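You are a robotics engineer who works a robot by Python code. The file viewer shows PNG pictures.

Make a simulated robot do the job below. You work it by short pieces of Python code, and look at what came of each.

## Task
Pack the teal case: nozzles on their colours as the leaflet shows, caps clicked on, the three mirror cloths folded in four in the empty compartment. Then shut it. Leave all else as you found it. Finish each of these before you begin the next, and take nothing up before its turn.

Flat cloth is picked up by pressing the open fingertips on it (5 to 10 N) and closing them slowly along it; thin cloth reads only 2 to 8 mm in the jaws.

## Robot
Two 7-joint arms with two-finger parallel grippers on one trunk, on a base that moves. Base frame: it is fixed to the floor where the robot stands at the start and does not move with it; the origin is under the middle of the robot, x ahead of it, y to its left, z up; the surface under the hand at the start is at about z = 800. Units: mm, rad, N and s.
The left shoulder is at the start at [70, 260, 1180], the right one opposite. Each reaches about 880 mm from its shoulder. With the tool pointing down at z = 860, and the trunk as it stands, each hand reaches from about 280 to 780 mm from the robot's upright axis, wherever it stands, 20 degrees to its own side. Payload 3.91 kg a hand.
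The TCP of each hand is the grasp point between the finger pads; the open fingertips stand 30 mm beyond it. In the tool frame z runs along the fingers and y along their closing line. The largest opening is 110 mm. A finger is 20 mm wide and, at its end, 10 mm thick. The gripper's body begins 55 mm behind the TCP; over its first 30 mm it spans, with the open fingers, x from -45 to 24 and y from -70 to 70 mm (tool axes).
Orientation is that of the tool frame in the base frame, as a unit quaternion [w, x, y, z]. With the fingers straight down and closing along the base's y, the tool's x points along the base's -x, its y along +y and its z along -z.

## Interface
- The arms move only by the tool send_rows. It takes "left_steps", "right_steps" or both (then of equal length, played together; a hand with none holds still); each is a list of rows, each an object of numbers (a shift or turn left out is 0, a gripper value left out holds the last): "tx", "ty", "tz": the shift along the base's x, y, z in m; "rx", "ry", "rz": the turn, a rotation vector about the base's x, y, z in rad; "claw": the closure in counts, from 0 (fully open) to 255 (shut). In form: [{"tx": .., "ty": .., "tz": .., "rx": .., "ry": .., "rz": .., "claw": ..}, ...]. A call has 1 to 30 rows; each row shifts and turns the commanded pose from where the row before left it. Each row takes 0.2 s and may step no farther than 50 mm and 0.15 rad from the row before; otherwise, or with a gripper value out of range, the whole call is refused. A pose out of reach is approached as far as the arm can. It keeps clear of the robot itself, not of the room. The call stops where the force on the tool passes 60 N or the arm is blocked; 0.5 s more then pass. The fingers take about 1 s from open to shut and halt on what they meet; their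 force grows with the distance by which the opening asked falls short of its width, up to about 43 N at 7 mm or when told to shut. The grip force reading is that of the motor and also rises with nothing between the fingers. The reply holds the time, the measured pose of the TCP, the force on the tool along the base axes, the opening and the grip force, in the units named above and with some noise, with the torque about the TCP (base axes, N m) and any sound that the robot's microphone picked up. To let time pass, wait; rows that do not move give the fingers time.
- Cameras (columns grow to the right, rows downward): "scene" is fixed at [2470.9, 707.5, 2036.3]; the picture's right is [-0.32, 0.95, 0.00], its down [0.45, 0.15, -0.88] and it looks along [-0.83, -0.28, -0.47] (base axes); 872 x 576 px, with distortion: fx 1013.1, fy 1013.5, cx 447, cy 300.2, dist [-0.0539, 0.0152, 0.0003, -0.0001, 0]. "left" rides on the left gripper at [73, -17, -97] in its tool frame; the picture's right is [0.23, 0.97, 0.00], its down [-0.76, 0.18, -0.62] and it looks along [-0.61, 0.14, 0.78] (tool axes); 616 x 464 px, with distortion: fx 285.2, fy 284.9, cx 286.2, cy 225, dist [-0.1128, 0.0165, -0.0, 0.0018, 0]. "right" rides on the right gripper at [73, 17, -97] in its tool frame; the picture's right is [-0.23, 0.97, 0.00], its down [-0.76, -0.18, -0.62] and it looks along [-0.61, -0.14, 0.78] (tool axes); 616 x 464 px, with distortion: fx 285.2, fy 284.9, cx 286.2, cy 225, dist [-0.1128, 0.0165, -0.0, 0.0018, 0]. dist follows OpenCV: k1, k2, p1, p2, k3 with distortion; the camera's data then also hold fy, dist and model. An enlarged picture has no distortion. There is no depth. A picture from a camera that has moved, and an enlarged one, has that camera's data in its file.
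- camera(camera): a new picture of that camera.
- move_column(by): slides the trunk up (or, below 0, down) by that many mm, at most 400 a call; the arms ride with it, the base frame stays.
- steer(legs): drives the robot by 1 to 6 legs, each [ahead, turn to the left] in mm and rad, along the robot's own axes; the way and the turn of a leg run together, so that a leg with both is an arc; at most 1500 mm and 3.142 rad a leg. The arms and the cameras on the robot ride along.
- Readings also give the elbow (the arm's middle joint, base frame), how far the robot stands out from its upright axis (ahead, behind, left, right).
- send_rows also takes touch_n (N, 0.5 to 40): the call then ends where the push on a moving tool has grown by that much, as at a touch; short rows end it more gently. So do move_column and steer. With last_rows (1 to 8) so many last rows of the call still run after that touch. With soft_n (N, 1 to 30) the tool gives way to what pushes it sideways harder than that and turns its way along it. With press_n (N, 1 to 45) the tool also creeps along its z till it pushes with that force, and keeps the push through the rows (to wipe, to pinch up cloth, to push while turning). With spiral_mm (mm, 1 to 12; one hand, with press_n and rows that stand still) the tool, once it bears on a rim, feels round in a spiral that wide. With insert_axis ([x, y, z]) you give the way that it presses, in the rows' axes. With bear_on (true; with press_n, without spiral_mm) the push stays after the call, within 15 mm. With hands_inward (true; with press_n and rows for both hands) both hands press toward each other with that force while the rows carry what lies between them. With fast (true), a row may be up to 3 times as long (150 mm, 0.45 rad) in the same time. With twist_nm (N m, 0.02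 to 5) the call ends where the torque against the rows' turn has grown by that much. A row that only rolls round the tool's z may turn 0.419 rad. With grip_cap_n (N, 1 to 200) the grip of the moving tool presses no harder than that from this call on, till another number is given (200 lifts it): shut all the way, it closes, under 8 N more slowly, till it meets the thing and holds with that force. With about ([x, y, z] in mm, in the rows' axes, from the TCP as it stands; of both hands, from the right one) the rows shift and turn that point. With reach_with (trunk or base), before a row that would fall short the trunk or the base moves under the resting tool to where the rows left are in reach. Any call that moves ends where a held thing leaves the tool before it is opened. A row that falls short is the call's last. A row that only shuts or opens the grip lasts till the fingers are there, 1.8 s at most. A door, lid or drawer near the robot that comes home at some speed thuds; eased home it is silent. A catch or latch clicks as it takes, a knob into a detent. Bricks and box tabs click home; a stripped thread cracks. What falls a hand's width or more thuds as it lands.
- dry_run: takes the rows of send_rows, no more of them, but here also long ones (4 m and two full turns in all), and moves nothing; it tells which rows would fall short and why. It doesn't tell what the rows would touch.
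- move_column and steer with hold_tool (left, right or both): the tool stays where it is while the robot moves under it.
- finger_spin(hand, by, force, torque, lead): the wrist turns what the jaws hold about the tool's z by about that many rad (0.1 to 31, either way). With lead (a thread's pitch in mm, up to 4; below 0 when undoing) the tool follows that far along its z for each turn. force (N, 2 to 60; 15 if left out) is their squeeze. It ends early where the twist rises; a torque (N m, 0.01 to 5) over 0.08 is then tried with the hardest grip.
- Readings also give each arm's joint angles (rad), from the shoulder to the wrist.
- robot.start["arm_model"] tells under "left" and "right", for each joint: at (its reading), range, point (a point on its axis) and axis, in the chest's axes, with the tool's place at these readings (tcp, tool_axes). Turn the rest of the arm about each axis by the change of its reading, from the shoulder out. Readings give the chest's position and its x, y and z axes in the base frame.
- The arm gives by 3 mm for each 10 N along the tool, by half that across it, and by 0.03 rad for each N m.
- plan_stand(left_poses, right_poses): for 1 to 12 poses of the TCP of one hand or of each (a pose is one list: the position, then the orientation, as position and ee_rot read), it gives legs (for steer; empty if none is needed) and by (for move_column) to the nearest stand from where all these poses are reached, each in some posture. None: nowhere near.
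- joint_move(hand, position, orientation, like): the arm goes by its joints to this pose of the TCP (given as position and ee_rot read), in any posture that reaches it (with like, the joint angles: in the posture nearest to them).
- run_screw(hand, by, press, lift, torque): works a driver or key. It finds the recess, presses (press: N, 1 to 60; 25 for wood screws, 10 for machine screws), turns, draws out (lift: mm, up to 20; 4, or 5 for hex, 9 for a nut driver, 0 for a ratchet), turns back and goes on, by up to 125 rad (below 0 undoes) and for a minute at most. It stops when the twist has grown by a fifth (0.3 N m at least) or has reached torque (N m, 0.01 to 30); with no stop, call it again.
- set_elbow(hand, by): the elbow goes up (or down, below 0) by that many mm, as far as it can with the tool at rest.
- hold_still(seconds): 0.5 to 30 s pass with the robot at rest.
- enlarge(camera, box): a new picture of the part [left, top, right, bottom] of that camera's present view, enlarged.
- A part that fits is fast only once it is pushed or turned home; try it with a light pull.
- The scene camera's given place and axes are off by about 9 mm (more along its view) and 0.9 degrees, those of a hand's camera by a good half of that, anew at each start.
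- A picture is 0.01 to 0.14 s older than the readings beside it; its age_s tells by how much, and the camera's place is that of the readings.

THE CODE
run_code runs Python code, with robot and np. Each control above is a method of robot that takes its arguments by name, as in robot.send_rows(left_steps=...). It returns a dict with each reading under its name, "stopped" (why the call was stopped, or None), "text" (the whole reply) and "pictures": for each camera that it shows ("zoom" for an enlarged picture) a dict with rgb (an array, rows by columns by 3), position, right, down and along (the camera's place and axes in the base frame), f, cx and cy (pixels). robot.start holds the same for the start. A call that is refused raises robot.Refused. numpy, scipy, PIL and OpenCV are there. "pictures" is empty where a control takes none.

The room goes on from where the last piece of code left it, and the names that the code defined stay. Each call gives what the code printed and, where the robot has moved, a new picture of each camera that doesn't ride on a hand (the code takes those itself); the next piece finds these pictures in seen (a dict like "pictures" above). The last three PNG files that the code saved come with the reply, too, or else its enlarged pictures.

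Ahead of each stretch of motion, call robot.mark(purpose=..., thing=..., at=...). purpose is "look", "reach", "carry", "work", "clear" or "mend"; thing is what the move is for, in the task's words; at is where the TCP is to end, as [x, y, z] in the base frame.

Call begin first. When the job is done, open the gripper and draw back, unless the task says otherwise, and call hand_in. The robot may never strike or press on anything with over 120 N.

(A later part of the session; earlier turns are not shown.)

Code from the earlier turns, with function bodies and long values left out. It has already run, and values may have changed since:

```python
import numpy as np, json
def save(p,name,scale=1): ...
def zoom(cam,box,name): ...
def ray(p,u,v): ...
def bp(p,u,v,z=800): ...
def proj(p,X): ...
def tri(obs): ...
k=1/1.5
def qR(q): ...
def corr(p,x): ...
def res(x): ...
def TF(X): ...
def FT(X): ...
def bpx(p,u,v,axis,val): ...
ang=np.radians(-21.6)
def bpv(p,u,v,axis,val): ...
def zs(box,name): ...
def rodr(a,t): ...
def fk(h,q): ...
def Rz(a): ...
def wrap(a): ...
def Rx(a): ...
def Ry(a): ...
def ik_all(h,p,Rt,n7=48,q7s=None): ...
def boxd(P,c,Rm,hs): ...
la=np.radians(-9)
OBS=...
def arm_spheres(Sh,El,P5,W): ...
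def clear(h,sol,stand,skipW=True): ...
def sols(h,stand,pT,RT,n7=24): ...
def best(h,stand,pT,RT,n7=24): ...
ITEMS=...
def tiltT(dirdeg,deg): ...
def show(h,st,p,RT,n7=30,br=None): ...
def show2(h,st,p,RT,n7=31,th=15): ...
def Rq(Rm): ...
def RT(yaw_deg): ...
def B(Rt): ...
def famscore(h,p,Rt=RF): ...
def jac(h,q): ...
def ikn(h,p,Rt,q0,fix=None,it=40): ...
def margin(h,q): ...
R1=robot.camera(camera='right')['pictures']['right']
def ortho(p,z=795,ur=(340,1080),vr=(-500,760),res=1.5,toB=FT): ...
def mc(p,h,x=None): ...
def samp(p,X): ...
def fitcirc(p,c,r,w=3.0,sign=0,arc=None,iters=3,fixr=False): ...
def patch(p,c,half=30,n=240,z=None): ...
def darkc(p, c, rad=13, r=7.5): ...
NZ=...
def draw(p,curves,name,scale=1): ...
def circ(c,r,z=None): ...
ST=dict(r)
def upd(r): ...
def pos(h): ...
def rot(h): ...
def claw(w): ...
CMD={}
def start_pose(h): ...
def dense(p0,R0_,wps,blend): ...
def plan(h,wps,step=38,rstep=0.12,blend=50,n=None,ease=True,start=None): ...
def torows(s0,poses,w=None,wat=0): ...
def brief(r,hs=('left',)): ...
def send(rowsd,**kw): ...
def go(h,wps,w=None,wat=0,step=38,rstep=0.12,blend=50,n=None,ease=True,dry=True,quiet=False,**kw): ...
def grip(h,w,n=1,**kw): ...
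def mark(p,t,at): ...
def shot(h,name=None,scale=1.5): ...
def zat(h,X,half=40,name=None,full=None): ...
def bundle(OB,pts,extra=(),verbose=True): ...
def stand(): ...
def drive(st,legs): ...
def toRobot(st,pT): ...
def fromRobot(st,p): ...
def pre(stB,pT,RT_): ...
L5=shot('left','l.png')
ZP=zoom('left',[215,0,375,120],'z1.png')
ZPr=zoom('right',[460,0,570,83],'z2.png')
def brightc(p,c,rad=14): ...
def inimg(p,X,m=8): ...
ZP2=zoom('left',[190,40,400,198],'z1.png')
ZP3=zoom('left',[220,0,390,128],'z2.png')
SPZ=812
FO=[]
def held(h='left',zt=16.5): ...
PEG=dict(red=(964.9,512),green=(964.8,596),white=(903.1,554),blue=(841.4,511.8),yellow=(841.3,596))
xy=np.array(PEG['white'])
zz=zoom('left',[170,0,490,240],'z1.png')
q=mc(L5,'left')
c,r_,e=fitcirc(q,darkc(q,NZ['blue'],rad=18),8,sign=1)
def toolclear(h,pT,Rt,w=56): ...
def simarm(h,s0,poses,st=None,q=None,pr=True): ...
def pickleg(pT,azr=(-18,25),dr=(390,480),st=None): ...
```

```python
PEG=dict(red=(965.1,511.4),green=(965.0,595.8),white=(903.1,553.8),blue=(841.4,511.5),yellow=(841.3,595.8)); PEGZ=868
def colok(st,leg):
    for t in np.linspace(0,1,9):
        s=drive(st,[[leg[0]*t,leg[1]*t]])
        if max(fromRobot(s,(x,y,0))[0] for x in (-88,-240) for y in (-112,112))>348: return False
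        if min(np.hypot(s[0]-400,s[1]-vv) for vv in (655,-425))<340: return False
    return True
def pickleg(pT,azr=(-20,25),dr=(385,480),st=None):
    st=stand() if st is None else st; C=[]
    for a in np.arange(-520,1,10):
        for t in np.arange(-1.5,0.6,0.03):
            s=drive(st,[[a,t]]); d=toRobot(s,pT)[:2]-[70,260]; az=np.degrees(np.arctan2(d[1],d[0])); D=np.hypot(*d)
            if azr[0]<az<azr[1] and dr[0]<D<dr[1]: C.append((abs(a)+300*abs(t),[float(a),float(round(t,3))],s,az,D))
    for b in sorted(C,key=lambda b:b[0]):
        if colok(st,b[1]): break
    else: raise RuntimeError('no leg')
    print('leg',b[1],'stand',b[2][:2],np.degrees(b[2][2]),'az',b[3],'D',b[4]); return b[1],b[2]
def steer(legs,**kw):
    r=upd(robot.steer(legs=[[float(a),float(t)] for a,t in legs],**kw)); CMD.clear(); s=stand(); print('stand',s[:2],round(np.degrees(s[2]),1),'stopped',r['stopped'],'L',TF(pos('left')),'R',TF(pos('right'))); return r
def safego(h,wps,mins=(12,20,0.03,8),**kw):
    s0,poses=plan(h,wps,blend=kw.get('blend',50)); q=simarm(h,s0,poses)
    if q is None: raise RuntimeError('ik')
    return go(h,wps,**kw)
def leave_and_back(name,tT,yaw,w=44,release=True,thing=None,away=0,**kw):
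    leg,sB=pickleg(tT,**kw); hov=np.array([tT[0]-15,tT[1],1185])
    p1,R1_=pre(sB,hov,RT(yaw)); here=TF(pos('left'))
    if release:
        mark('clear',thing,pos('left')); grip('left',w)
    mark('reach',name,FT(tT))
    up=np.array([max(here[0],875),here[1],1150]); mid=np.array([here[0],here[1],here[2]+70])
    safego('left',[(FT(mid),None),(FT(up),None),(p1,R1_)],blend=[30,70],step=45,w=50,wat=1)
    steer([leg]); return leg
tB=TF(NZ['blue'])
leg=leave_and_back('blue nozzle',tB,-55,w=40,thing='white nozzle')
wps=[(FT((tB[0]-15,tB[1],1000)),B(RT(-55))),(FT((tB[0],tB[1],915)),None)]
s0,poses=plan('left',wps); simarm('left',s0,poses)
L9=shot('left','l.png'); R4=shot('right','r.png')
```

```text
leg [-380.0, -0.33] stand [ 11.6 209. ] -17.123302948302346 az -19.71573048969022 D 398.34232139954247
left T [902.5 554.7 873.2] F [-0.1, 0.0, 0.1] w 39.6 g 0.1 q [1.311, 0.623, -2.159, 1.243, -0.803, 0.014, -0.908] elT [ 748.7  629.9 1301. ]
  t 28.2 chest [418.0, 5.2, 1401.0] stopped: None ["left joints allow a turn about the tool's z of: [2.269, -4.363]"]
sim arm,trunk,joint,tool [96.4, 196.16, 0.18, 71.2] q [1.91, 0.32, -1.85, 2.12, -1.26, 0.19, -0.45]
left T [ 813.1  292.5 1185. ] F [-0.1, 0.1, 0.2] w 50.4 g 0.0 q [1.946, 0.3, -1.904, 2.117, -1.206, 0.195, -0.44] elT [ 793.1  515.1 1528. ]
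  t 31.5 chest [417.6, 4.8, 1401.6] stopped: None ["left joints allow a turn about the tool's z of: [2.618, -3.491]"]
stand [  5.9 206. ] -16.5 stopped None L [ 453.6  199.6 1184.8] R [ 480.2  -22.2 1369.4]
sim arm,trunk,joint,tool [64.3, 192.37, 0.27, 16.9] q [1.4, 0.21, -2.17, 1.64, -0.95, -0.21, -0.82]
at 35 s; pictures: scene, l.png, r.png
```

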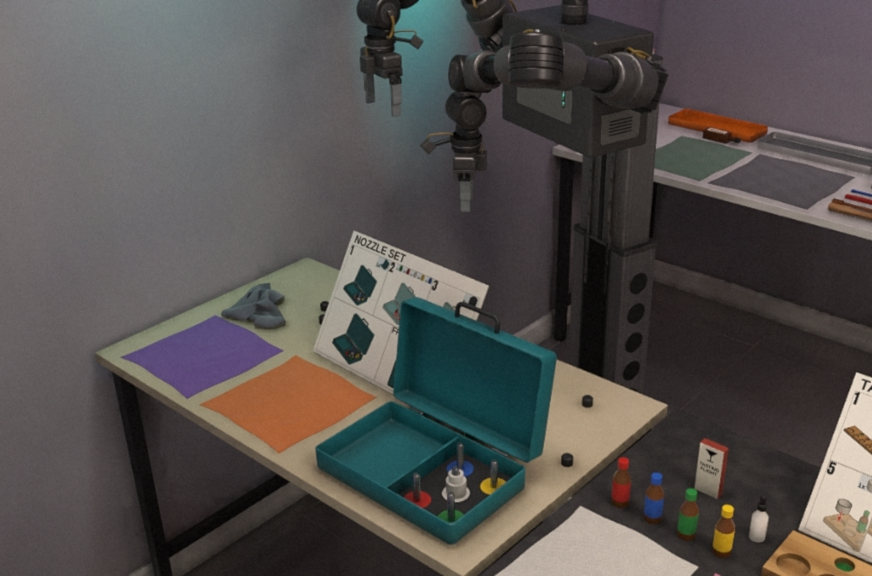

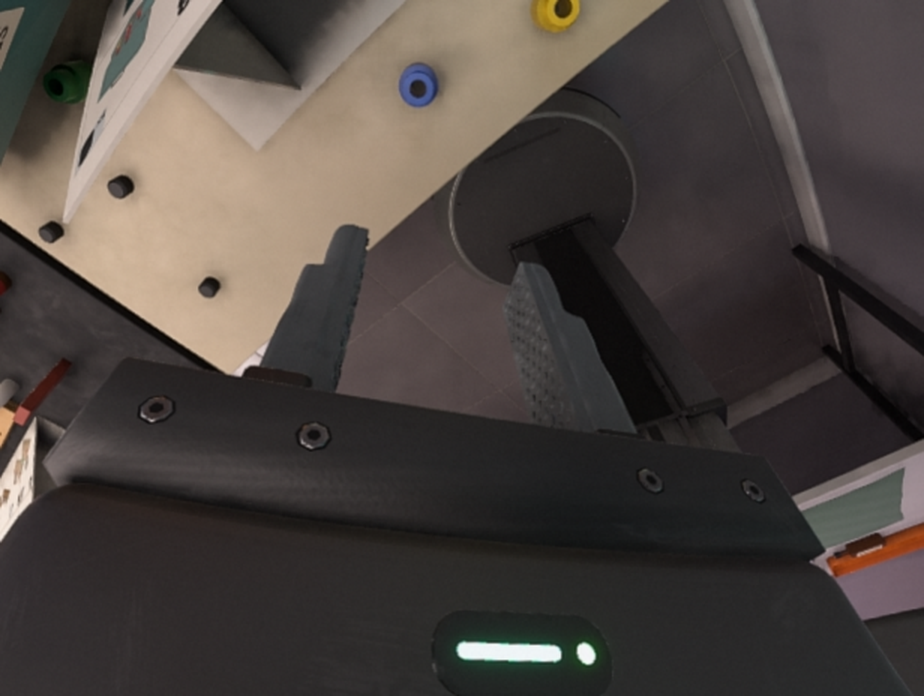

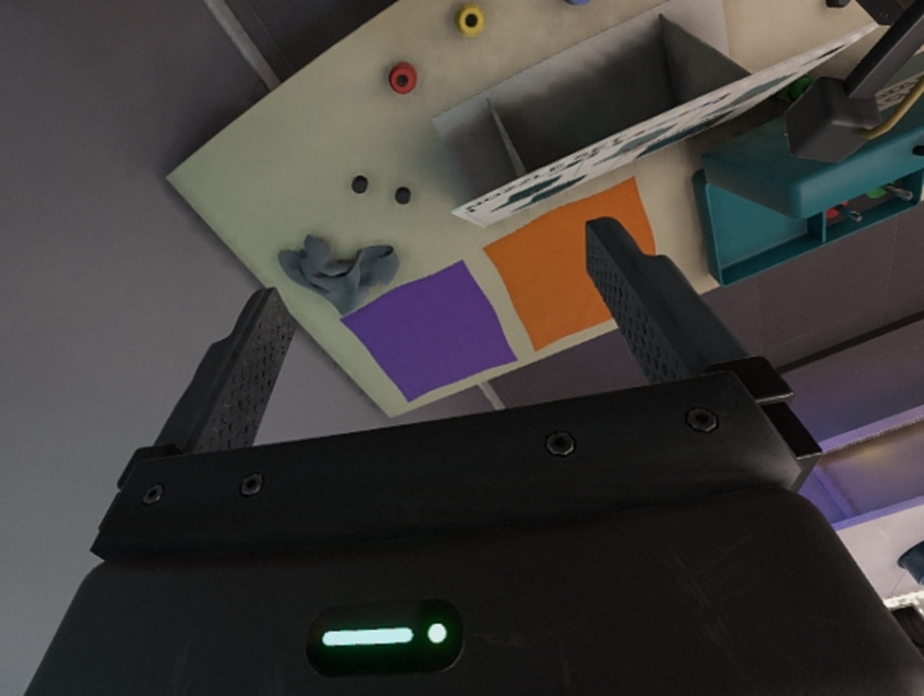

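```python
ZG=zoom('left',[0,10,130,160],'z1.png'); q=mc(ZG,'left')
g0=bp(mc(L9,'left'),54*k,87*k,845.4); c,r_,e=fitcirc(q,darkc(q,g0),7.9); print('green',TF(c),r_,e); NZ['green']=c
print('leaf top corner',TF(tri([(mc(L9,'left'),64*k,222*k),(mc(L5,'left'),683*k,413*k)])[0]), TF(tri([(mc(R4,'right'),452*k,211*k),(mc(R1,'right'),251*k,157*k),(mc(L5,'left'),863*k,507*k)])[0]))
print('base corner',TF(bp(mc(L9,'left'),258*k,150*k,800)),TF(bp(mc(L9,'left'),300*k,88*k,800)))
ZH=zs([400,80,560,220],'z2.png')
ZQ=zat('left',NZ['blue']); q=mc(ZQ,'left'); c,r_,e=fitcirc(q,darkc(q,NZ['blue']),7.9,sign=1); print('blue',TF(c),r_,e)
P,Rm=pos('left'),rot('left')
draw(ZH,[np.array([P+Rm@np.array(a) for a in cv]) for cv in ([[0,0,30],[0,0,-190]],[[0,-17,-97],[73,-17,-97],[100,-17,-97],[100,-17,-130]],[[-45,0,-55],[24,0,-55]])],'z2.png')
```

```text
green [726.  445.1 845.4] 7.906584284429071 0.0846418424468438
leaf top corner [ 581.2  364.7 1069. ] [ 569.   -42.8 1065. ]
base corner [545.6 370.  800. ] [553.5 287.7 800. ]
blue [475.1 196.  845.8] 8.001146708673632 0.004744215467027754
at 35 s; pictures: z1.png, z2.png
```

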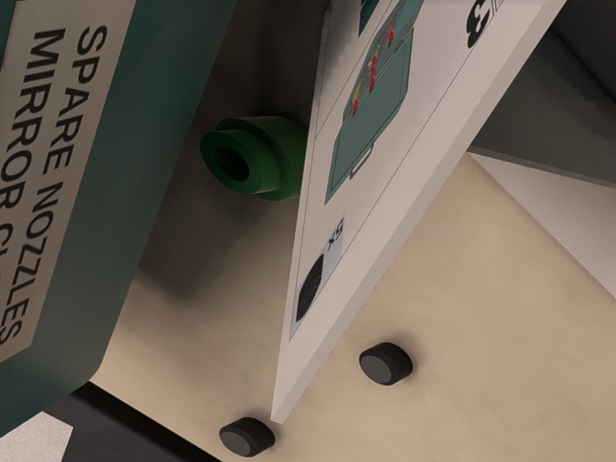

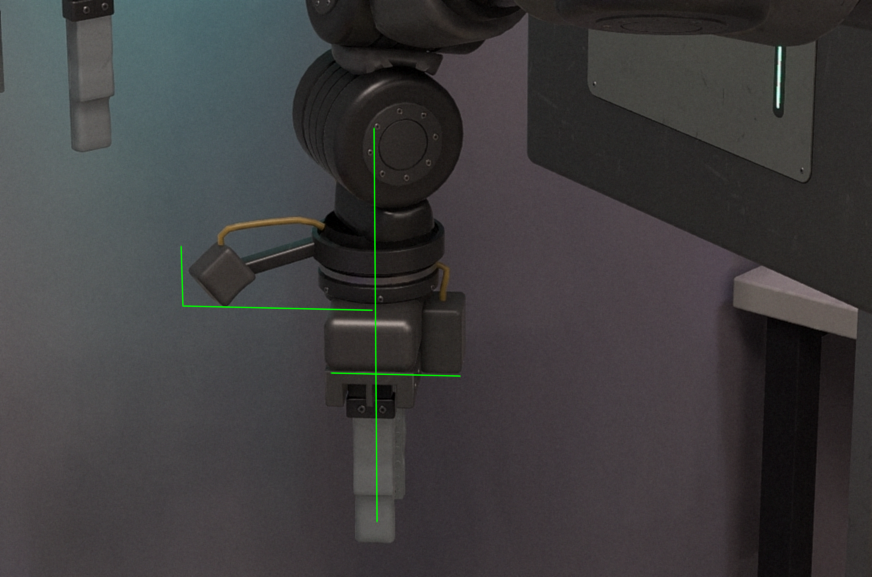

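```python
OBS['leaf']=(np.array([644,160,932.]),Rz(np.radians(-1.6))@Ry(np.radians(-27.7)),np.array([4,207,152.]))
NZT=845.4
def findnoz(guess,h='left',name=None):
    z=zat(h,guess,name=name); q=mc(z,h); g=np.array([guess[0],guess[1],NZT]); c,r_,e=fitcirc(q,darkc(q,g),7.9); c2,r2,e2=fitcirc(q,c,13.7,w=2)
    print('nozzle',TF(c),round(r_,2),round(e,2),'outer',TF(c2),round(r2,2),round(e2,2)); 
    return c if e<=e2+0.05 else c2
def pick_nozzle(name,g,yaw,back=15):
    t=TF(g)
    safego('left',[(FT((t[0]-back,t[1],990)),B(RT(yaw))),(FT((t[0],t[1],905)),None)],step=42)
    c=findnoz(g)
    if np.linalg.norm(c-g)>8: raise RuntimeError('moved')
    go('left',[((c[0],c[1],862),B(RT(yaw)))],w=44,step=25,quiet=True)
    grip('left',0,grip_cap_n=30)
    return held()
t_,z=pick_nozzle('blue',FT((474.7,196.8,NZT)),-55); save(z,'z1.png')
```

```text
sim arm,trunk,joint,tool [61.46, 190.56, 0.27, 24.66] q [1.38, 0.2, -2.18, 1.61, -0.93, -0.21, -0.84]
left T [474.5 196.8 904.5] F [-0.1, -0.1, 0.2] w 50.4 g 0.0 q [1.381, 0.201, -2.182, 1.609, -0.925, -0.208, -0.843] elT [ 511.   379.8 1313. ]
  t 36.9 chest [80.7, 189.5, 1401.8] stopped: None ["left joints allow a turn about the tool's z of: [2.269, -4.014]"]
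nozzle [475.1 196.6 845.4] 7.97 0.0 outer [475.5 196.3 845.4] 14.09 0.16
left T [475.5 196.7 862.5] F [-0.3, 0.3, 0.4] w 26.6 g 25.6 q [1.286, 0.182, -2.185, 1.484, -0.885, -0.225, -0.93] elT [ 500.8  375.8 1278. ]
  t 39.6 chest [80.9, 189.5, 1401.1] stopped: None ["left joints allow a turn about the tool's z of: [2.269, -4.363]"]
held top [ 0.1 -1.2 16.5] 7.87 0.01 bottom [-0.4 -0.9 64.5] 0.07
at 40 s; pictures: scene, z1.png
```

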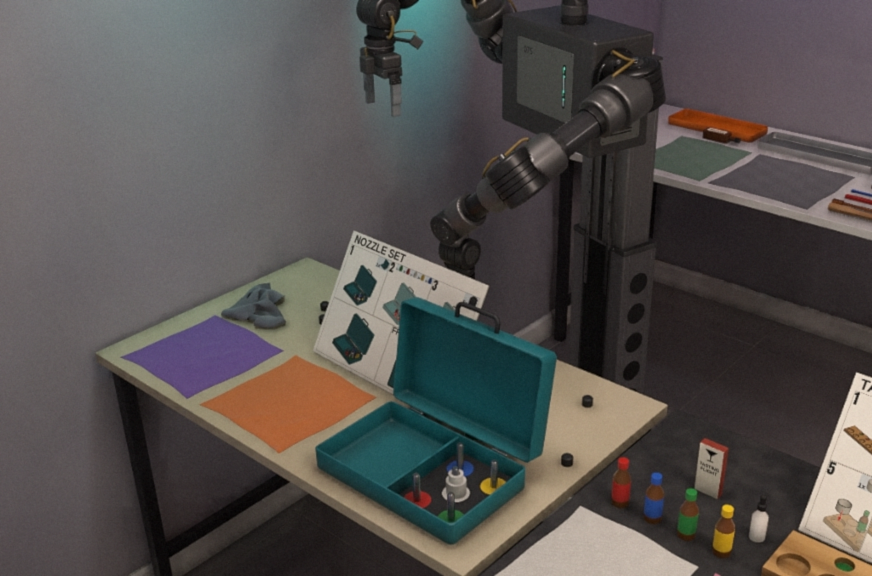

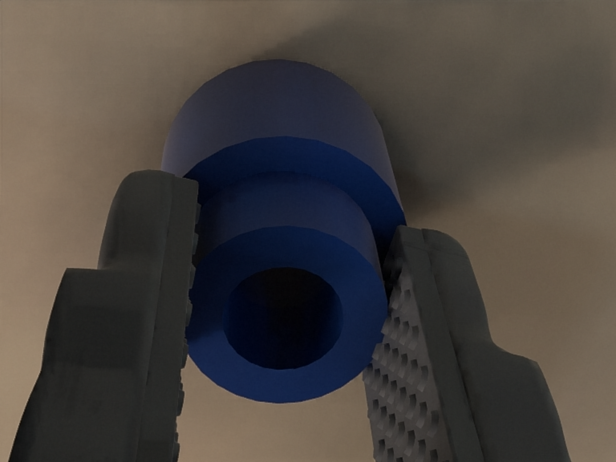

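```python
def arcto(pt,st=None):
    st=stand() if st is None else st; d=np.array(pt)-st[:2]; t=2*wrap(np.arctan2(d[1],d[0])-st[2]); ch=np.hypot(*d)
    return [float(ch if abs(t)<1e-4 else ch*(t/2)/np.sin(t/2)),float(t)]
def to_case(name,xy,Rt=None,back=15,P=(385,160),zh=1020,first=None,legs=None):
    Rt=RT(0) if Rt is None else Rt
    legs=[arcto(P)] if legs is None else legs; sB=drive(stand(),legs); print('legs',legs,'->',sB[:2],np.degrees(sB[2]))
    s_=stand()
    for lg in legs:
        assert colok(s_,lg); s_=drive(s_,[lg])
    hov=np.array([max(xy[0],880),xy[1],1205]); p1,R1_=pre(sB,hov,Rt); here=TF(pos('left'))
    mark('carry',name,FT((*xy,875)))
    wps=([(FT(here+[0,0,40]),None),(FT((here[0]-back,here[1],1130)),None)] if first is None else first)+[(p1,R1_)]
    safego('left',wps,blend=[20]*(len(wps)-2)+[60],step=45)
    steer(legs)
    safego('left',[(FT((max(xy[0],870),xy[1],1090)),B(Rt)),(FT((xy[0]+ (15 if xy[0]<860 else 0),xy[1],zh)),None)],step=42)
def findpegs(names=None,h='left'):
    z=robot.enlarge(camera=h,box=[170,10,430,205])['pictures']['zoom']; q=mc(z,h); out={}
    for n in names or PEG:
        X=FT((*PEG[n],809))
        if inimg(q,X,25):
            c,r_,e=fitcirc(q,X,26,w=3.5); d=TF(c)[:2]-PEG[n]; print(n,'spot off',d,round(r_,2),round(e,2))
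            if e<0.12 and abs(r_-26)<0.4: out[n]=d
        X=FT((*PEG[n],PEGZ))
        if inimg(q,X,15):
            c,r_,e=fitcirc(q,X,4.55,w=1.8,sign=-1); d=TF(c)[:2]-PEG[n]; print(n,'top off',d,round(r_,2),round(e,2))
            if e<0.06 and abs(r_-4.55)<0.15: out[n+'T']=d
    return out,z
to_case('blue nozzle',PEG['blue'])
t_,z=held(); o,z=findpegs(); save(z,'z1.png')
```

```text
legs [[384.09500158360237, 0.33373596635405]] -> [385. 160.] 2.6542177781411365
sim arm,trunk,joint,tool [47.25, 186.31, 0.14, 19.22] q [2.01, 0.74, -2.04, 1.85, -1.33, 0.26, -0.55]
left T [ 588.2  376.  1205.2] F [-0.3, 0.0, -0.2] w 26.6 g 25.4 q [2.03, 0.731, -2.07, 1.857, -1.302, 0.269, -0.543] elT [ 475.6  580.9 1521. ]
  t 42.6 chest [81.0, 189.8, 1401.6] stopped: None ["left joints allow a turn about the tool's z of: [2.443, -3.491]"]
stand [378.  162.3] 3.2 stopped None L [ 869.7  518.2 1204.8] R [ 901.5  106.8 1369.7]
sim arm,trunk,joint,tool [126.36, 235.19, 0.19, 46.76] q [1.65, 0.7, -2.16, 1.77, -1.03, -0.04, -0.58]
left T [ 855.5  511.5 1019.8] F [0.0, -0.4, -0.1] w 26.6 g 25.3 q [1.651, 0.698, -2.155, 1.775, -1.038, -0.042, -0.578] elT [ 727.1  665.4 1407. ]
  t 47.7 chest [411.1, 11.8, 1399.4] stopped: None ["left joints allow a turn about the tool's z of: [2.443, -3.665]"]
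held top [-0.3 -0.1 16.5] 7.86 0.07 bottom [-0.7  0.3 64.5] 0.12
white spot off [ 0.3 -0.2] 26.01 0.05
white top off [-0.   0.1] 4.56 0.0
blue spot off [ 0.  -0.6] 25.98 0.07
blue top off [-0.9 -0.6] 4.91 0.14
yellow spot off [-0.   0.1] 25.97 0.05
yellow top off [-0.5  0.5] 4.52 0.0
at 48 s; pictures: scene, z1.png
```

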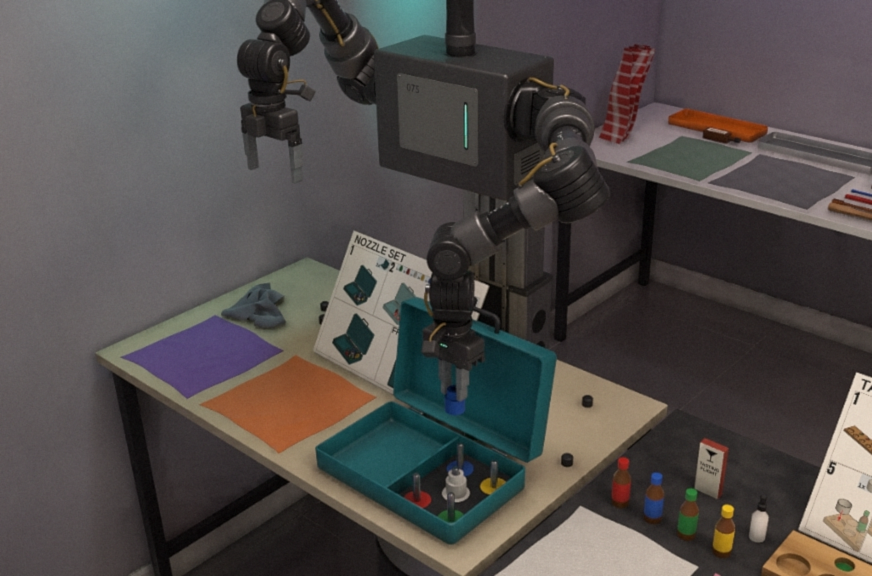

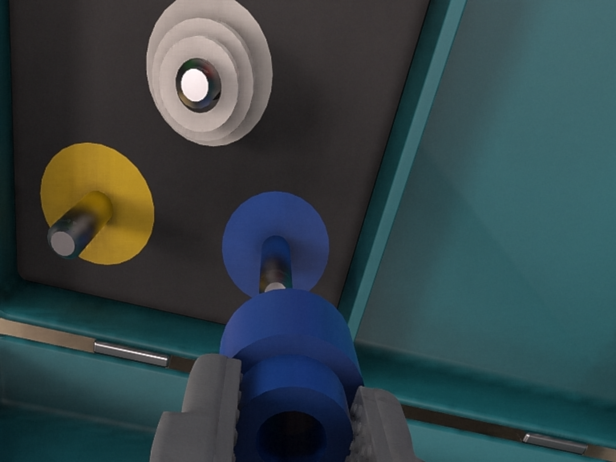

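```python
def seat(xy,Rt=None):
    Rt=RT(0) if Rt is None else Rt
    safego('left',[(FT((*xy,965)),B(Rt)),(FT((*xy,941)),None)],step=30,blend=15)
    e=np.array(xy)-TF(pos('left'))[:2]; print('err',e)
    p=CMD['left'][0]+FT((*(e*0.7),0))
    r=go('left',[(p+[0,0,-8],None),(p+[0,0,-70],None)],step=10,touch_n=6,ease=False,blend=0)
    return r
r=seat((841.8,511.3)); L10=shot('left','l.png')
```

```text
sim arm,trunk,joint,tool [65.55, 236.71, 0.38, 19.01] q [1.48, 0.67, -2.19, 1.67, -0.91, -0.13, -0.64]
left T [841.4 511.2 941. ] F [0.2, -0.1, 0.1] w 26.6 g 25.6 q [1.442, 0.681, -2.121, 1.662, -0.949, -0.154, -0.667] elT [ 725.8  660.6 1346. ]
  t 48.9 chest [411.1, 11.9, 1402.6] stopped: None ["left joints allow a turn about the tool's z of: [2.443, -3.84]"]
err [0.4 0.1]
left T [842.3 511.6 874.4] F [0.0, 0.0, 0.6] w 26.6 g 25.1 q [1.297, 0.62, -2.129, 1.482, -0.84, -0.162, -0.759] elT [ 728.1  641.1 1299. ]
  t 52.4 chest [411.4, 11.9, 1402.5] stopped: stopped in row 8 (left hand): the force on the tool changed by as much as was asked; the commanded pose now lies on the row's line, as far along as the tool got ["left joints allow a turn about the tool's z of: [2.443, -4.014]", "stopped in row 8 (left hand): the force on the tool changed by as much as was asked; the commanded pose now lies on the row's line, as far along as the tool got"]
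at 52 s; pictures: scene, l.png
```

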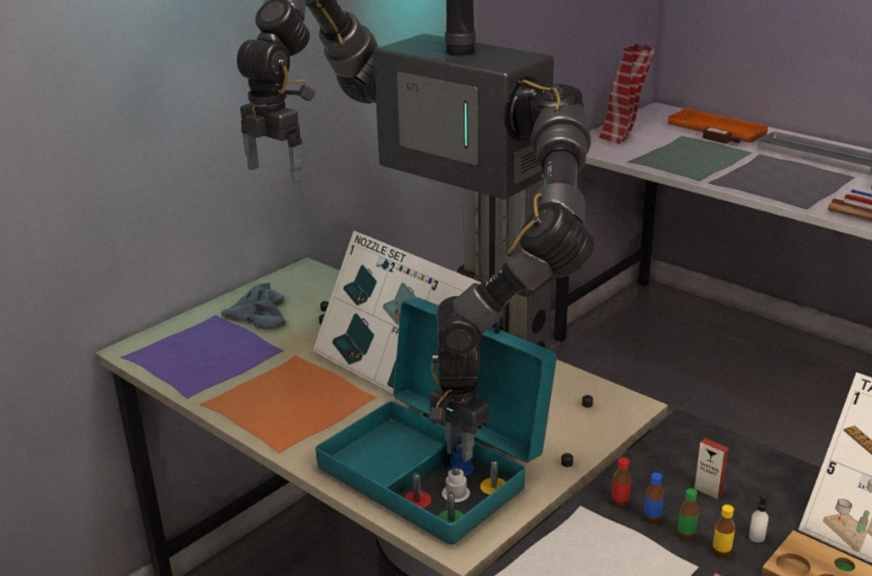

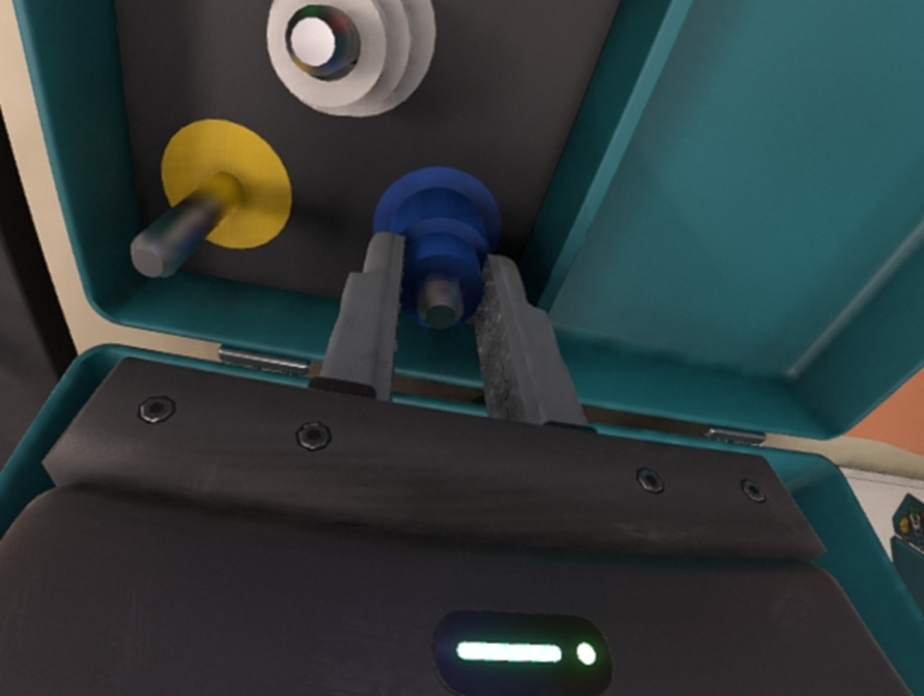

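```python
q=mc(L9,'left'); cy=fitcirc(q,darkc(q,np.r_[NZ['yellow'][:2],NZT]),7.9)[0]; print(TF(cy),TF(NZ['yellow']))
q=mc(R4,'right'); cr=fitcirc(q,darkc(q,np.r_[NZ['red'][:2],NZT]),7.9)[0]; print(TF(cr),TF(NZ['red']))
leg=leave_and_back('yellow nozzle',TF(cy),-55,w=38,thing='blue nozzle')
t_,z=pick_nozzle('yellow',cy,-55,back=10); save(z,'z1.png')
R5=shot('right','r.png')
```

```text
[443.6  58.9 845.4] [442.2  61.4 847. ]
[461.1 -48.9 845.4] [459.9 -49.3 840.6]
leg [-360.0, -0.9] stand [ 56.9 296.3] -48.39933854586061 az -19.429980796523008 D 386.2796834748217
left T [841.6 510.9 874.1] F [-0.2, -0.2, -0.2] w 37.8 g 0.0 q [1.297, 0.62, -2.129, 1.484, -0.838, -0.164, -0.757] elT [ 728.1  641.1 1299. ]
  t 53.0 chest [411.2, 11.9, 1402.5] stopped: None ["left joints allow a turn about the tool's z of: [2.443, -4.014]"]
sim arm,trunk,joint,tool [45.48, 198.28, 0.16, 11.49] q [1.88, 0.32, -1.81, 2.14, -1.3, 0.17, 0.12]
left T [ 794.8  306.1 1185.6] F [-0.2, 0.0, -0.1] w 49.7 g 0.0 q [1.951, 0.3, -1.913, 2.143, -1.19, 0.187, 0.131] elT [ 775.8  528.7 1531. ]
  t 56.0 chest [411.0, 11.6, 1403.2] stopped: None ["left joints allow a turn about the tool's z of: [3.142, -2.793]"]
stand [ 48.  296.5] -47.7 stopped None L [ 423.6   63.8 1186. ] R [ 334.8 -144.6 1369.8]
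sim arm,trunk,joint,tool [84.53, 192.66, 0.28, 49.25] q [1.38, 0.22, -2.19, 1.66, -0.92, -0.24, -0.28]
left T [444.8  58.9 904.9] F [-0.4, 0.3, 0.0] w 49.7 g 0.0 q [1.384, 0.216, -2.204, 1.66, -0.913, -0.241, -0.272] elT [ 576.5  187.4 1316. ]
  t 61.5 chest [155.1, 257.3, 1403.2] stopped: None ["left joints allow a turn about the tool's z of: [2.793, -3.491]"]
nozzle [442.7  58.7 845.4] 7.96 0.0 outer [442.9  58.6 845.4] 13.94 0.11
left T [443.8  58.7 862.2] F [-0.2, 0.2, 0.7] w 26.6 g 28.0 q [1.264, 0.213, -2.162, 1.527, -0.904, -0.274, -0.384] elT [ 566.9  195.4 1274. ]
  t 63.5 chest [155.0, 257.2, 1403.4] stopped: None ["left joints allow a turn about the tool's z of: [2.793, -3.665]"]
held top [-0.1 -1.2 16.5] 7.88 0.01 bottom [-0.7 -0.5 64.5] 0.1
at 64 s; pictures: scene, z1.png, r.png
```

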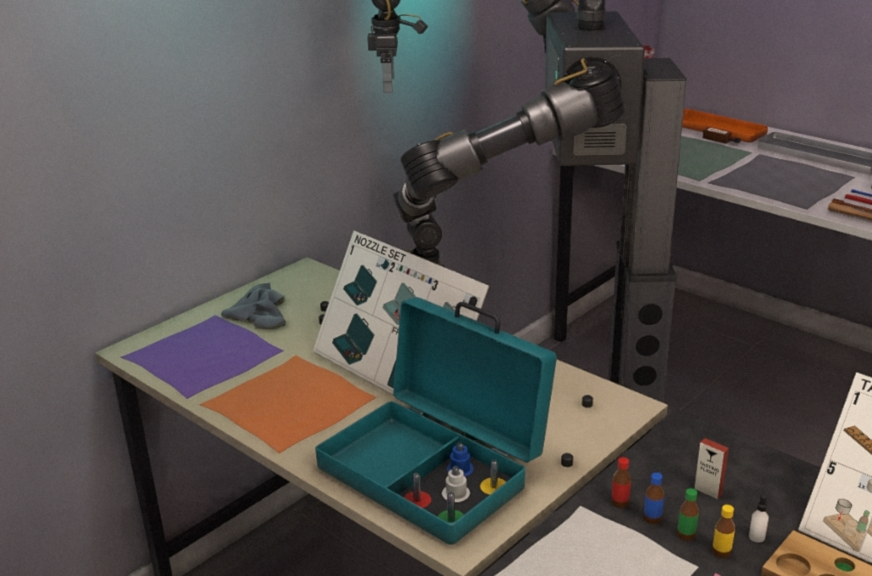

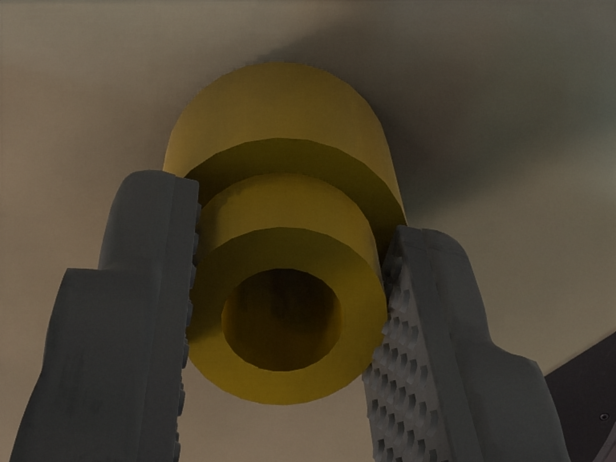

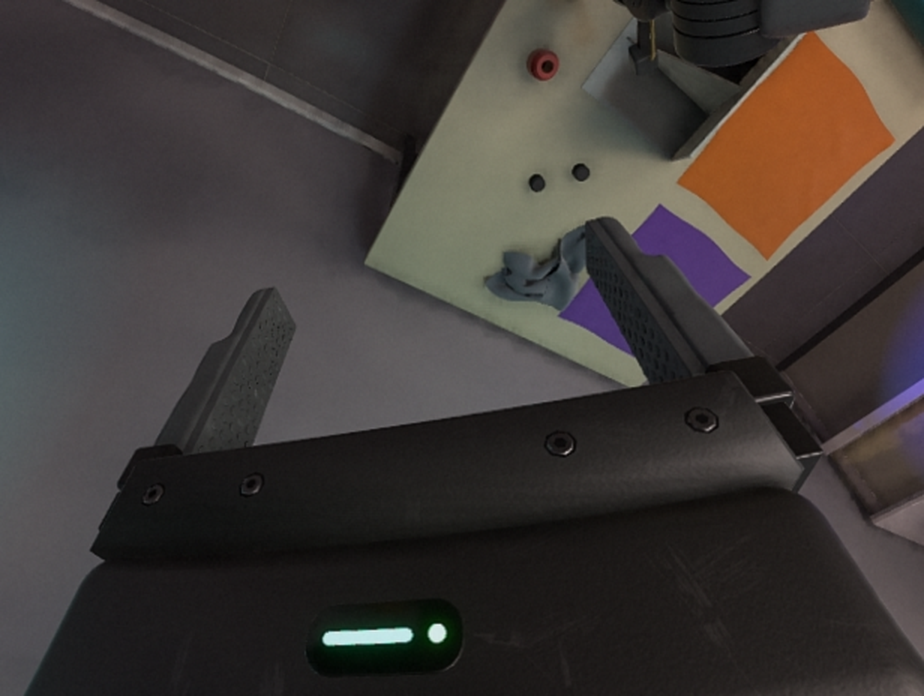

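```python
to_case('yellow nozzle',PEG['yellow'],back=5)
t_,z=held(); o,z=findpegs(); save(z,'z1.png')
off=np.median(list(o.values()),axis=0); print(off)
if np.linalg.norm(off)<1.5 and np.hypot(*t_[:2])<1.5:
    r=seat(np.array(PEG['yellow'])+off*0.7-[t_[0],-t_[1]]); shot('left','l.png')
```

```text
legs [[374.5334910163674, 0.8951797336353895]] -> [385. 160.] 3.5540280078738515
sim arm,trunk,joint,tool [72.74, 188.0, 0.14, 44.61] q [2.06, 0.84, -2.16, 1.72, -1.31, 0.29, -0.8]
left T [ 700.4  182.3 1204.8] F [-0.4, 0.1, -0.2] w 26.6 g 28.5 q [2.068, 0.827, -2.173, 1.716, -1.307, 0.295, -0.806] elT [ 650.6  410.3 1519. ]
  t 66.9 chest [155.1, 257.3, 1403.1] stopped: None ["left joints allow a turn about the tool's z of: [2.269, -3.84]"]
stand [382.2 152.3] 0.5 stopped None L [ 900.2  561.9 1203.8] R [ 902.1   72.1 1368.9]
sim arm,trunk,joint,tool [139.92, 245.85, 0.19, 46.67] q [1.7, 0.93, -2.26, 1.71, -0.99, -0.0, -0.83]
left T [ 855.   594.8 1020.6] F [-0.2, 0.0, -0.2] w 26.6 g 28.1 q [1.63, 0.962, -2.117, 1.705, -1.075, -0.033, -0.857] elT [ 684.2  708.6 1400. ]
  t 72.0 chest [409.7, 0.2, 1402.0] stopped: None ["left joints allow a turn about the tool's z of: [2.269, -3.84]"]
held top [ 1.  -0.3 16.5] 6.92 0.34 bottom [-0.9  0.8 64.5] 0.08
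white spot off [ 0.2 -0.8] 26.26 0.23
white top off [ 0.1 -0.5] 4.58 0.0
blue spot off [ 0.  -0.9] 26.09 0.1
blue top off [-0.3 -0.9] 4.54 0.01
yellow spot off [ 0.1 -0. ] 25.97 0.06
yellow top off [-0.6  0.1] 4.62 0.03
[ 0.  -0.5]
sim arm,trunk,joint,tool [74.49, 256.29, 0.42, 17.57] q [1.45, 0.92, -2.15, 1.61, -0.9, -0.1, -0.91]
left T [840.2 595.2 941.6] F [-0.4, -0.1, -0.2] w 26.6 g 27.5 q [1.438, 0.932, -2.124, 1.609, -0.908, -0.101, -0.911] elT [ 688.1  701.6 1353. ]
  t 73.3 chest [409.7, 0.0, 1402.0] stopped: None ["left joints allow a turn about the tool's z of: [2.094, -4.014]"]
err [ 0.1 -0. ]
left T [841.4 596.  874.1] F [1.7, 0.7, 0.1] w 26.6 g 27.7 q [1.288, 0.843, -2.15, 1.431, -0.759, -0.089, -0.965] elT [ 701.3  678.9 1311. ]
  t 76.8 chest [409.9, 0.3, 1403.1] stopped: stopped in row 8 (left hand): the force on the tool changed by as much as was asked; the commanded pose now lies on the row's line, as far along as the tool got ["left joints allow a turn about the tool's z of: [2.094, -4.363]", "stopped in row 8 (left hand): the force on the tool changed by as much as was asked; the commanded pose now lies on the row's line, as far along as the tool got"]
at 77 s; pictures: scene, z1.png, l.png
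```

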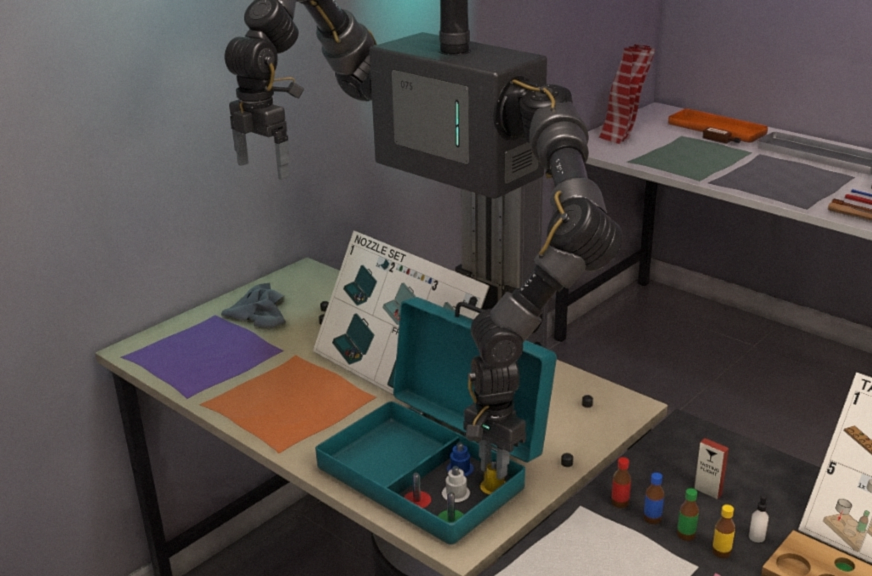

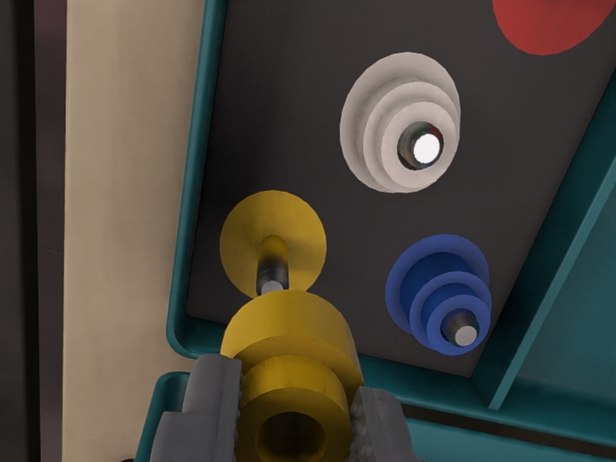

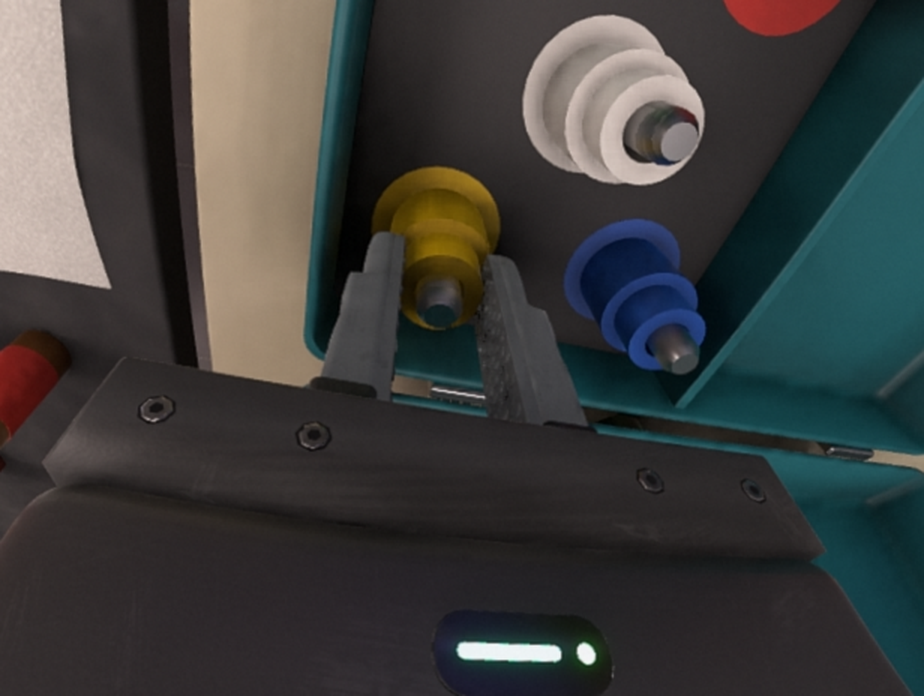

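```python
leg=leave_and_back('red nozzle',TF(cr),-65,w=38,thing='yellow nozzle')
t_,z=pick_nozzle('red',cr,-65,back=10); save(z,'z1.png')
R6=shot('right','r.png')
```

```text
leg [-280.0, -1.14] stand [156.6 292.2] -64.80570968456968 az -19.397020551447547 D 390.4289268723154
left T [840.3 594.9 873.8] F [-0.5, 0.0, 0.0] w 37.4 g 0.1 q [1.286, 0.843, -2.15, 1.435, -0.757, -0.093, -0.963] elT [ 701.3  678.9 1311. ]
  t 77.5 chest [409.5, 0.1, 1403.1] stopped: None ["left joints allow a turn about the tool's z of: [2.094, -4.363]"]
sim arm,trunk,joint,tool [40.51, 196.88, 0.15, 9.57] q [1.88, 0.31, -1.82, 2.1, -1.29, 0.18, 0.21]
left T [ 812.4  271.8 1185. ] F [-0.2, -0.1, 0.2] w 49.7 g 0.1 q [1.937, 0.295, -1.902, 2.103, -1.204, 0.195, 0.211] elT [ 797.3  496.3 1527. ]
  t 80.9 chest [409.6, -0.1, 1403.3] stopped: None ["left joints allow a turn about the tool's z of: [3.142, -2.793]"]
stand [159.3 292.4] -65.8 stopped None L [ 442.9  -54.1 1185.4] R [ 294.7 -216.2 1368.7]
sim arm,trunk,joint,tool [69.39, 193.47, 0.27, 41.93] q [1.37, 0.24, -2.18, 1.68, -0.93, -0.26, -0.13]
left T [459.6 -48.1 904.7] F [-0.2, 0.3, 0.0] w 49.7 g 0.2 q [1.374, 0.23, -2.189, 1.681, -0.932, -0.258, -0.138] elT [ 629.2   29.7 1312. ]
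  t 86.7 chest [254.3, 214.0, 1403.1] stopped: None ["left joints allow a turn about the tool's z of: [2.967, -3.316]"]
nozzle [460.1 -51.2 845.4] 7.99 0.01 outer [460.6 -51.7 845.4] 14.32 0.17
left T [460.3 -52.  862.1] F [-0.3, 0.0, -0.1] w 25.9 g 28.6 q [1.272, 0.222, -2.178, 1.545, -0.887, -0.274, -0.237] elT [ 620.9   37.2 1276. ]
  t 88.6 chest [254.5, 213.8, 1402.9] stopped: None ["left joints allow a turn about the tool's z of: [2.967, -3.491]"]
held top [-0.1 -1.5 16.5] 7.89 0.02 bottom [-0.6 -1.1 64.5] 0.1
at 89 s; pictures: scene, z1.png, r.png
```

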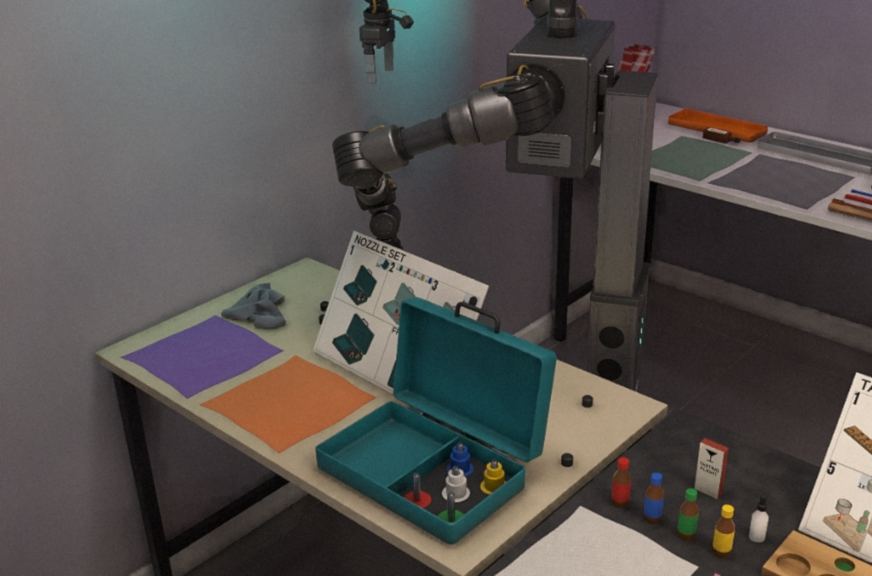

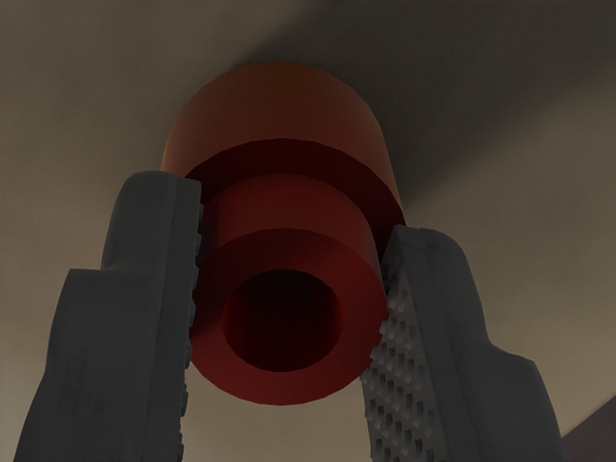

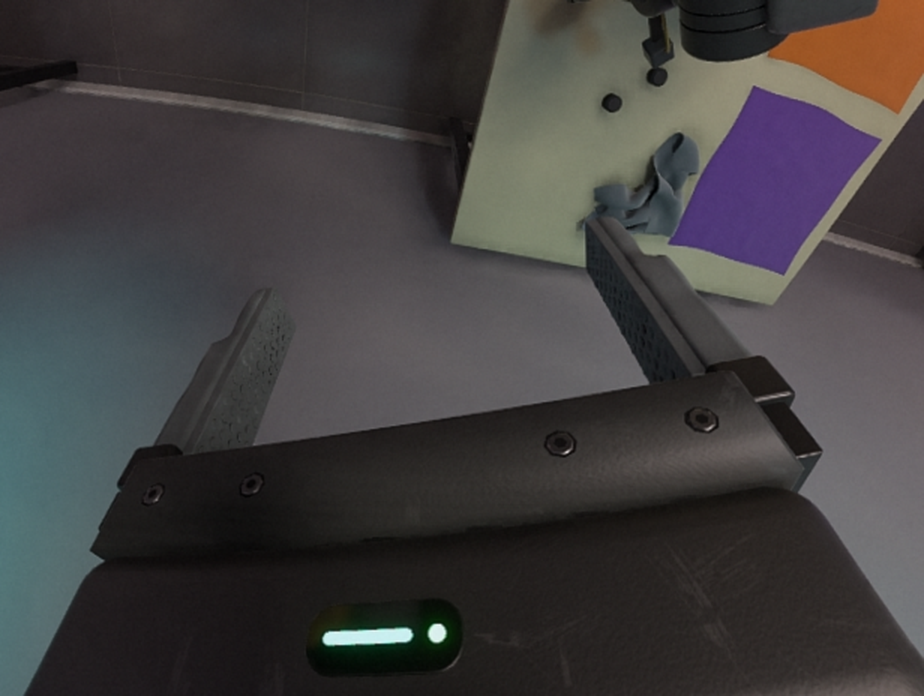

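```python
zc_=zat('right',FT((580,-160,815)),name='z2.png'); ZCAPR=zc_
to_case('red nozzle',PEG['red'],back=10,P=(388,160))
t_,z=held(); o,z=findpegs(); save(z,'z1.png')
off=np.median(list(o.values()),axis=0); print(off)
if np.linalg.norm(off)<1.5:
    r=seat(np.array(PEG['red'])+off*0.7+[0.6,0]); shot('left','l.png')
```

```text
legs [[283.67878582674183, 1.2527391641006247]] -> [388. 160.] 5.9558144339958705
sim arm,trunk,joint,tool [57.78, 189.2, 0.19, 39.08] q [1.95, 0.46, -2.11, 1.37, -1.28, 0.4, -0.8]
left T [ 672.7 -146.3 1205.5] F [-0.6, -0.6, -0.5] w 25.9 g 28.3 q [1.943, 0.468, -2.103, 1.361, -1.278, 0.4, -0.801] elT [ 693.5   92.8 1515. ]
  t 91.7 chest [254.8, 214.1, 1402.9] stopped: None ["left joints allow a turn about the tool's z of: [2.269, -3.84]"]
stand [390.9 158.7] 5.8 stopped None L [ 969.7  508.4 1205. ] R [ 916.1  126.7 1368.5]
sim arm,trunk,joint,tool [203.51, 213.68, 0.21, 153.15] q [1.6, 0.44, -2.16, 1.25, -1.03, 0.2, -0.81]
left T [ 964.4  510.2 1020.4] F [0.1, -0.2, -0.2] w 25.9 g 28.4 q [1.595, 0.443, -2.135, 1.25, -1.047, 0.185, -0.819] elT [ 771.4  596.9 1395. ]
  t 97.6 chest [421.1, 2.9, 1402.9] stopped: None ["left joints allow a turn about the tool's z of: [2.269, -4.014]"]
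held top [-0.5 -0.2 16.5] 7.85 0.08 bottom [-1.1  0.2 64.5] 0.08
red spot off [0.3 0.2] 25.99 0.05
red top off [-0.1  0.3] 4.52 0.02
green spot off [0.2 0.8] 25.94 0.08
green top off [-0.2  1.2] 4.53 0.0
white spot off [0.3 0.1] 26.01 0.07
white top off [-0.2  0.3] 4.47 0.07
blue spot off [2.5 0.8] 26.14 0.54
yellow spot off [0.1 0.4] 26.04 0.09
[0.2 0.3]
sim arm,trunk,joint,tool [150.7, 209.63, 0.39, 141.51] q [1.44, 0.37, -2.18, 1.06, -0.93, 0.19, -0.89]
left T [965.4 511.1 941.5] F [-0.2, 0.2, 0.0] w 25.9 g 28.8 q [1.435, 0.377, -2.162, 1.059, -0.941, 0.178, -0.887] elT [ 776.2  574.  1337. ]
  t 98.7 chest [421.0, 2.9, 1402.9] stopped: None ["left joints allow a turn about the tool's z of: [2.269, -4.363]"]
err [0.4 0.5]
left T [965.9 511.6 874.2] F [0.3, 0.2, 0.9] w 25.9 g 28.0 q [1.286, 0.284, -2.203, 0.808, -0.846, 0.239, -0.958] elT [ 773.7  539.7 1281. ]
  t 102.3 chest [420.9, 2.8, 1402.9] stopped: stopped in row 8 (left hand): the force on the tool changed by as much as was asked; the commanded pose now lies on the row's line, as far along as the tool got ["left joints allow a turn about the tool's z of: [2.269, -6.283]", "stopped in row 8 (left hand): the force on the tool changed by as much as was asked; the commanded pose now lies on the row's line, as far along as the tool got"]
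at 102 s; pictures: scene, z2.png, z1.png, l.png
```

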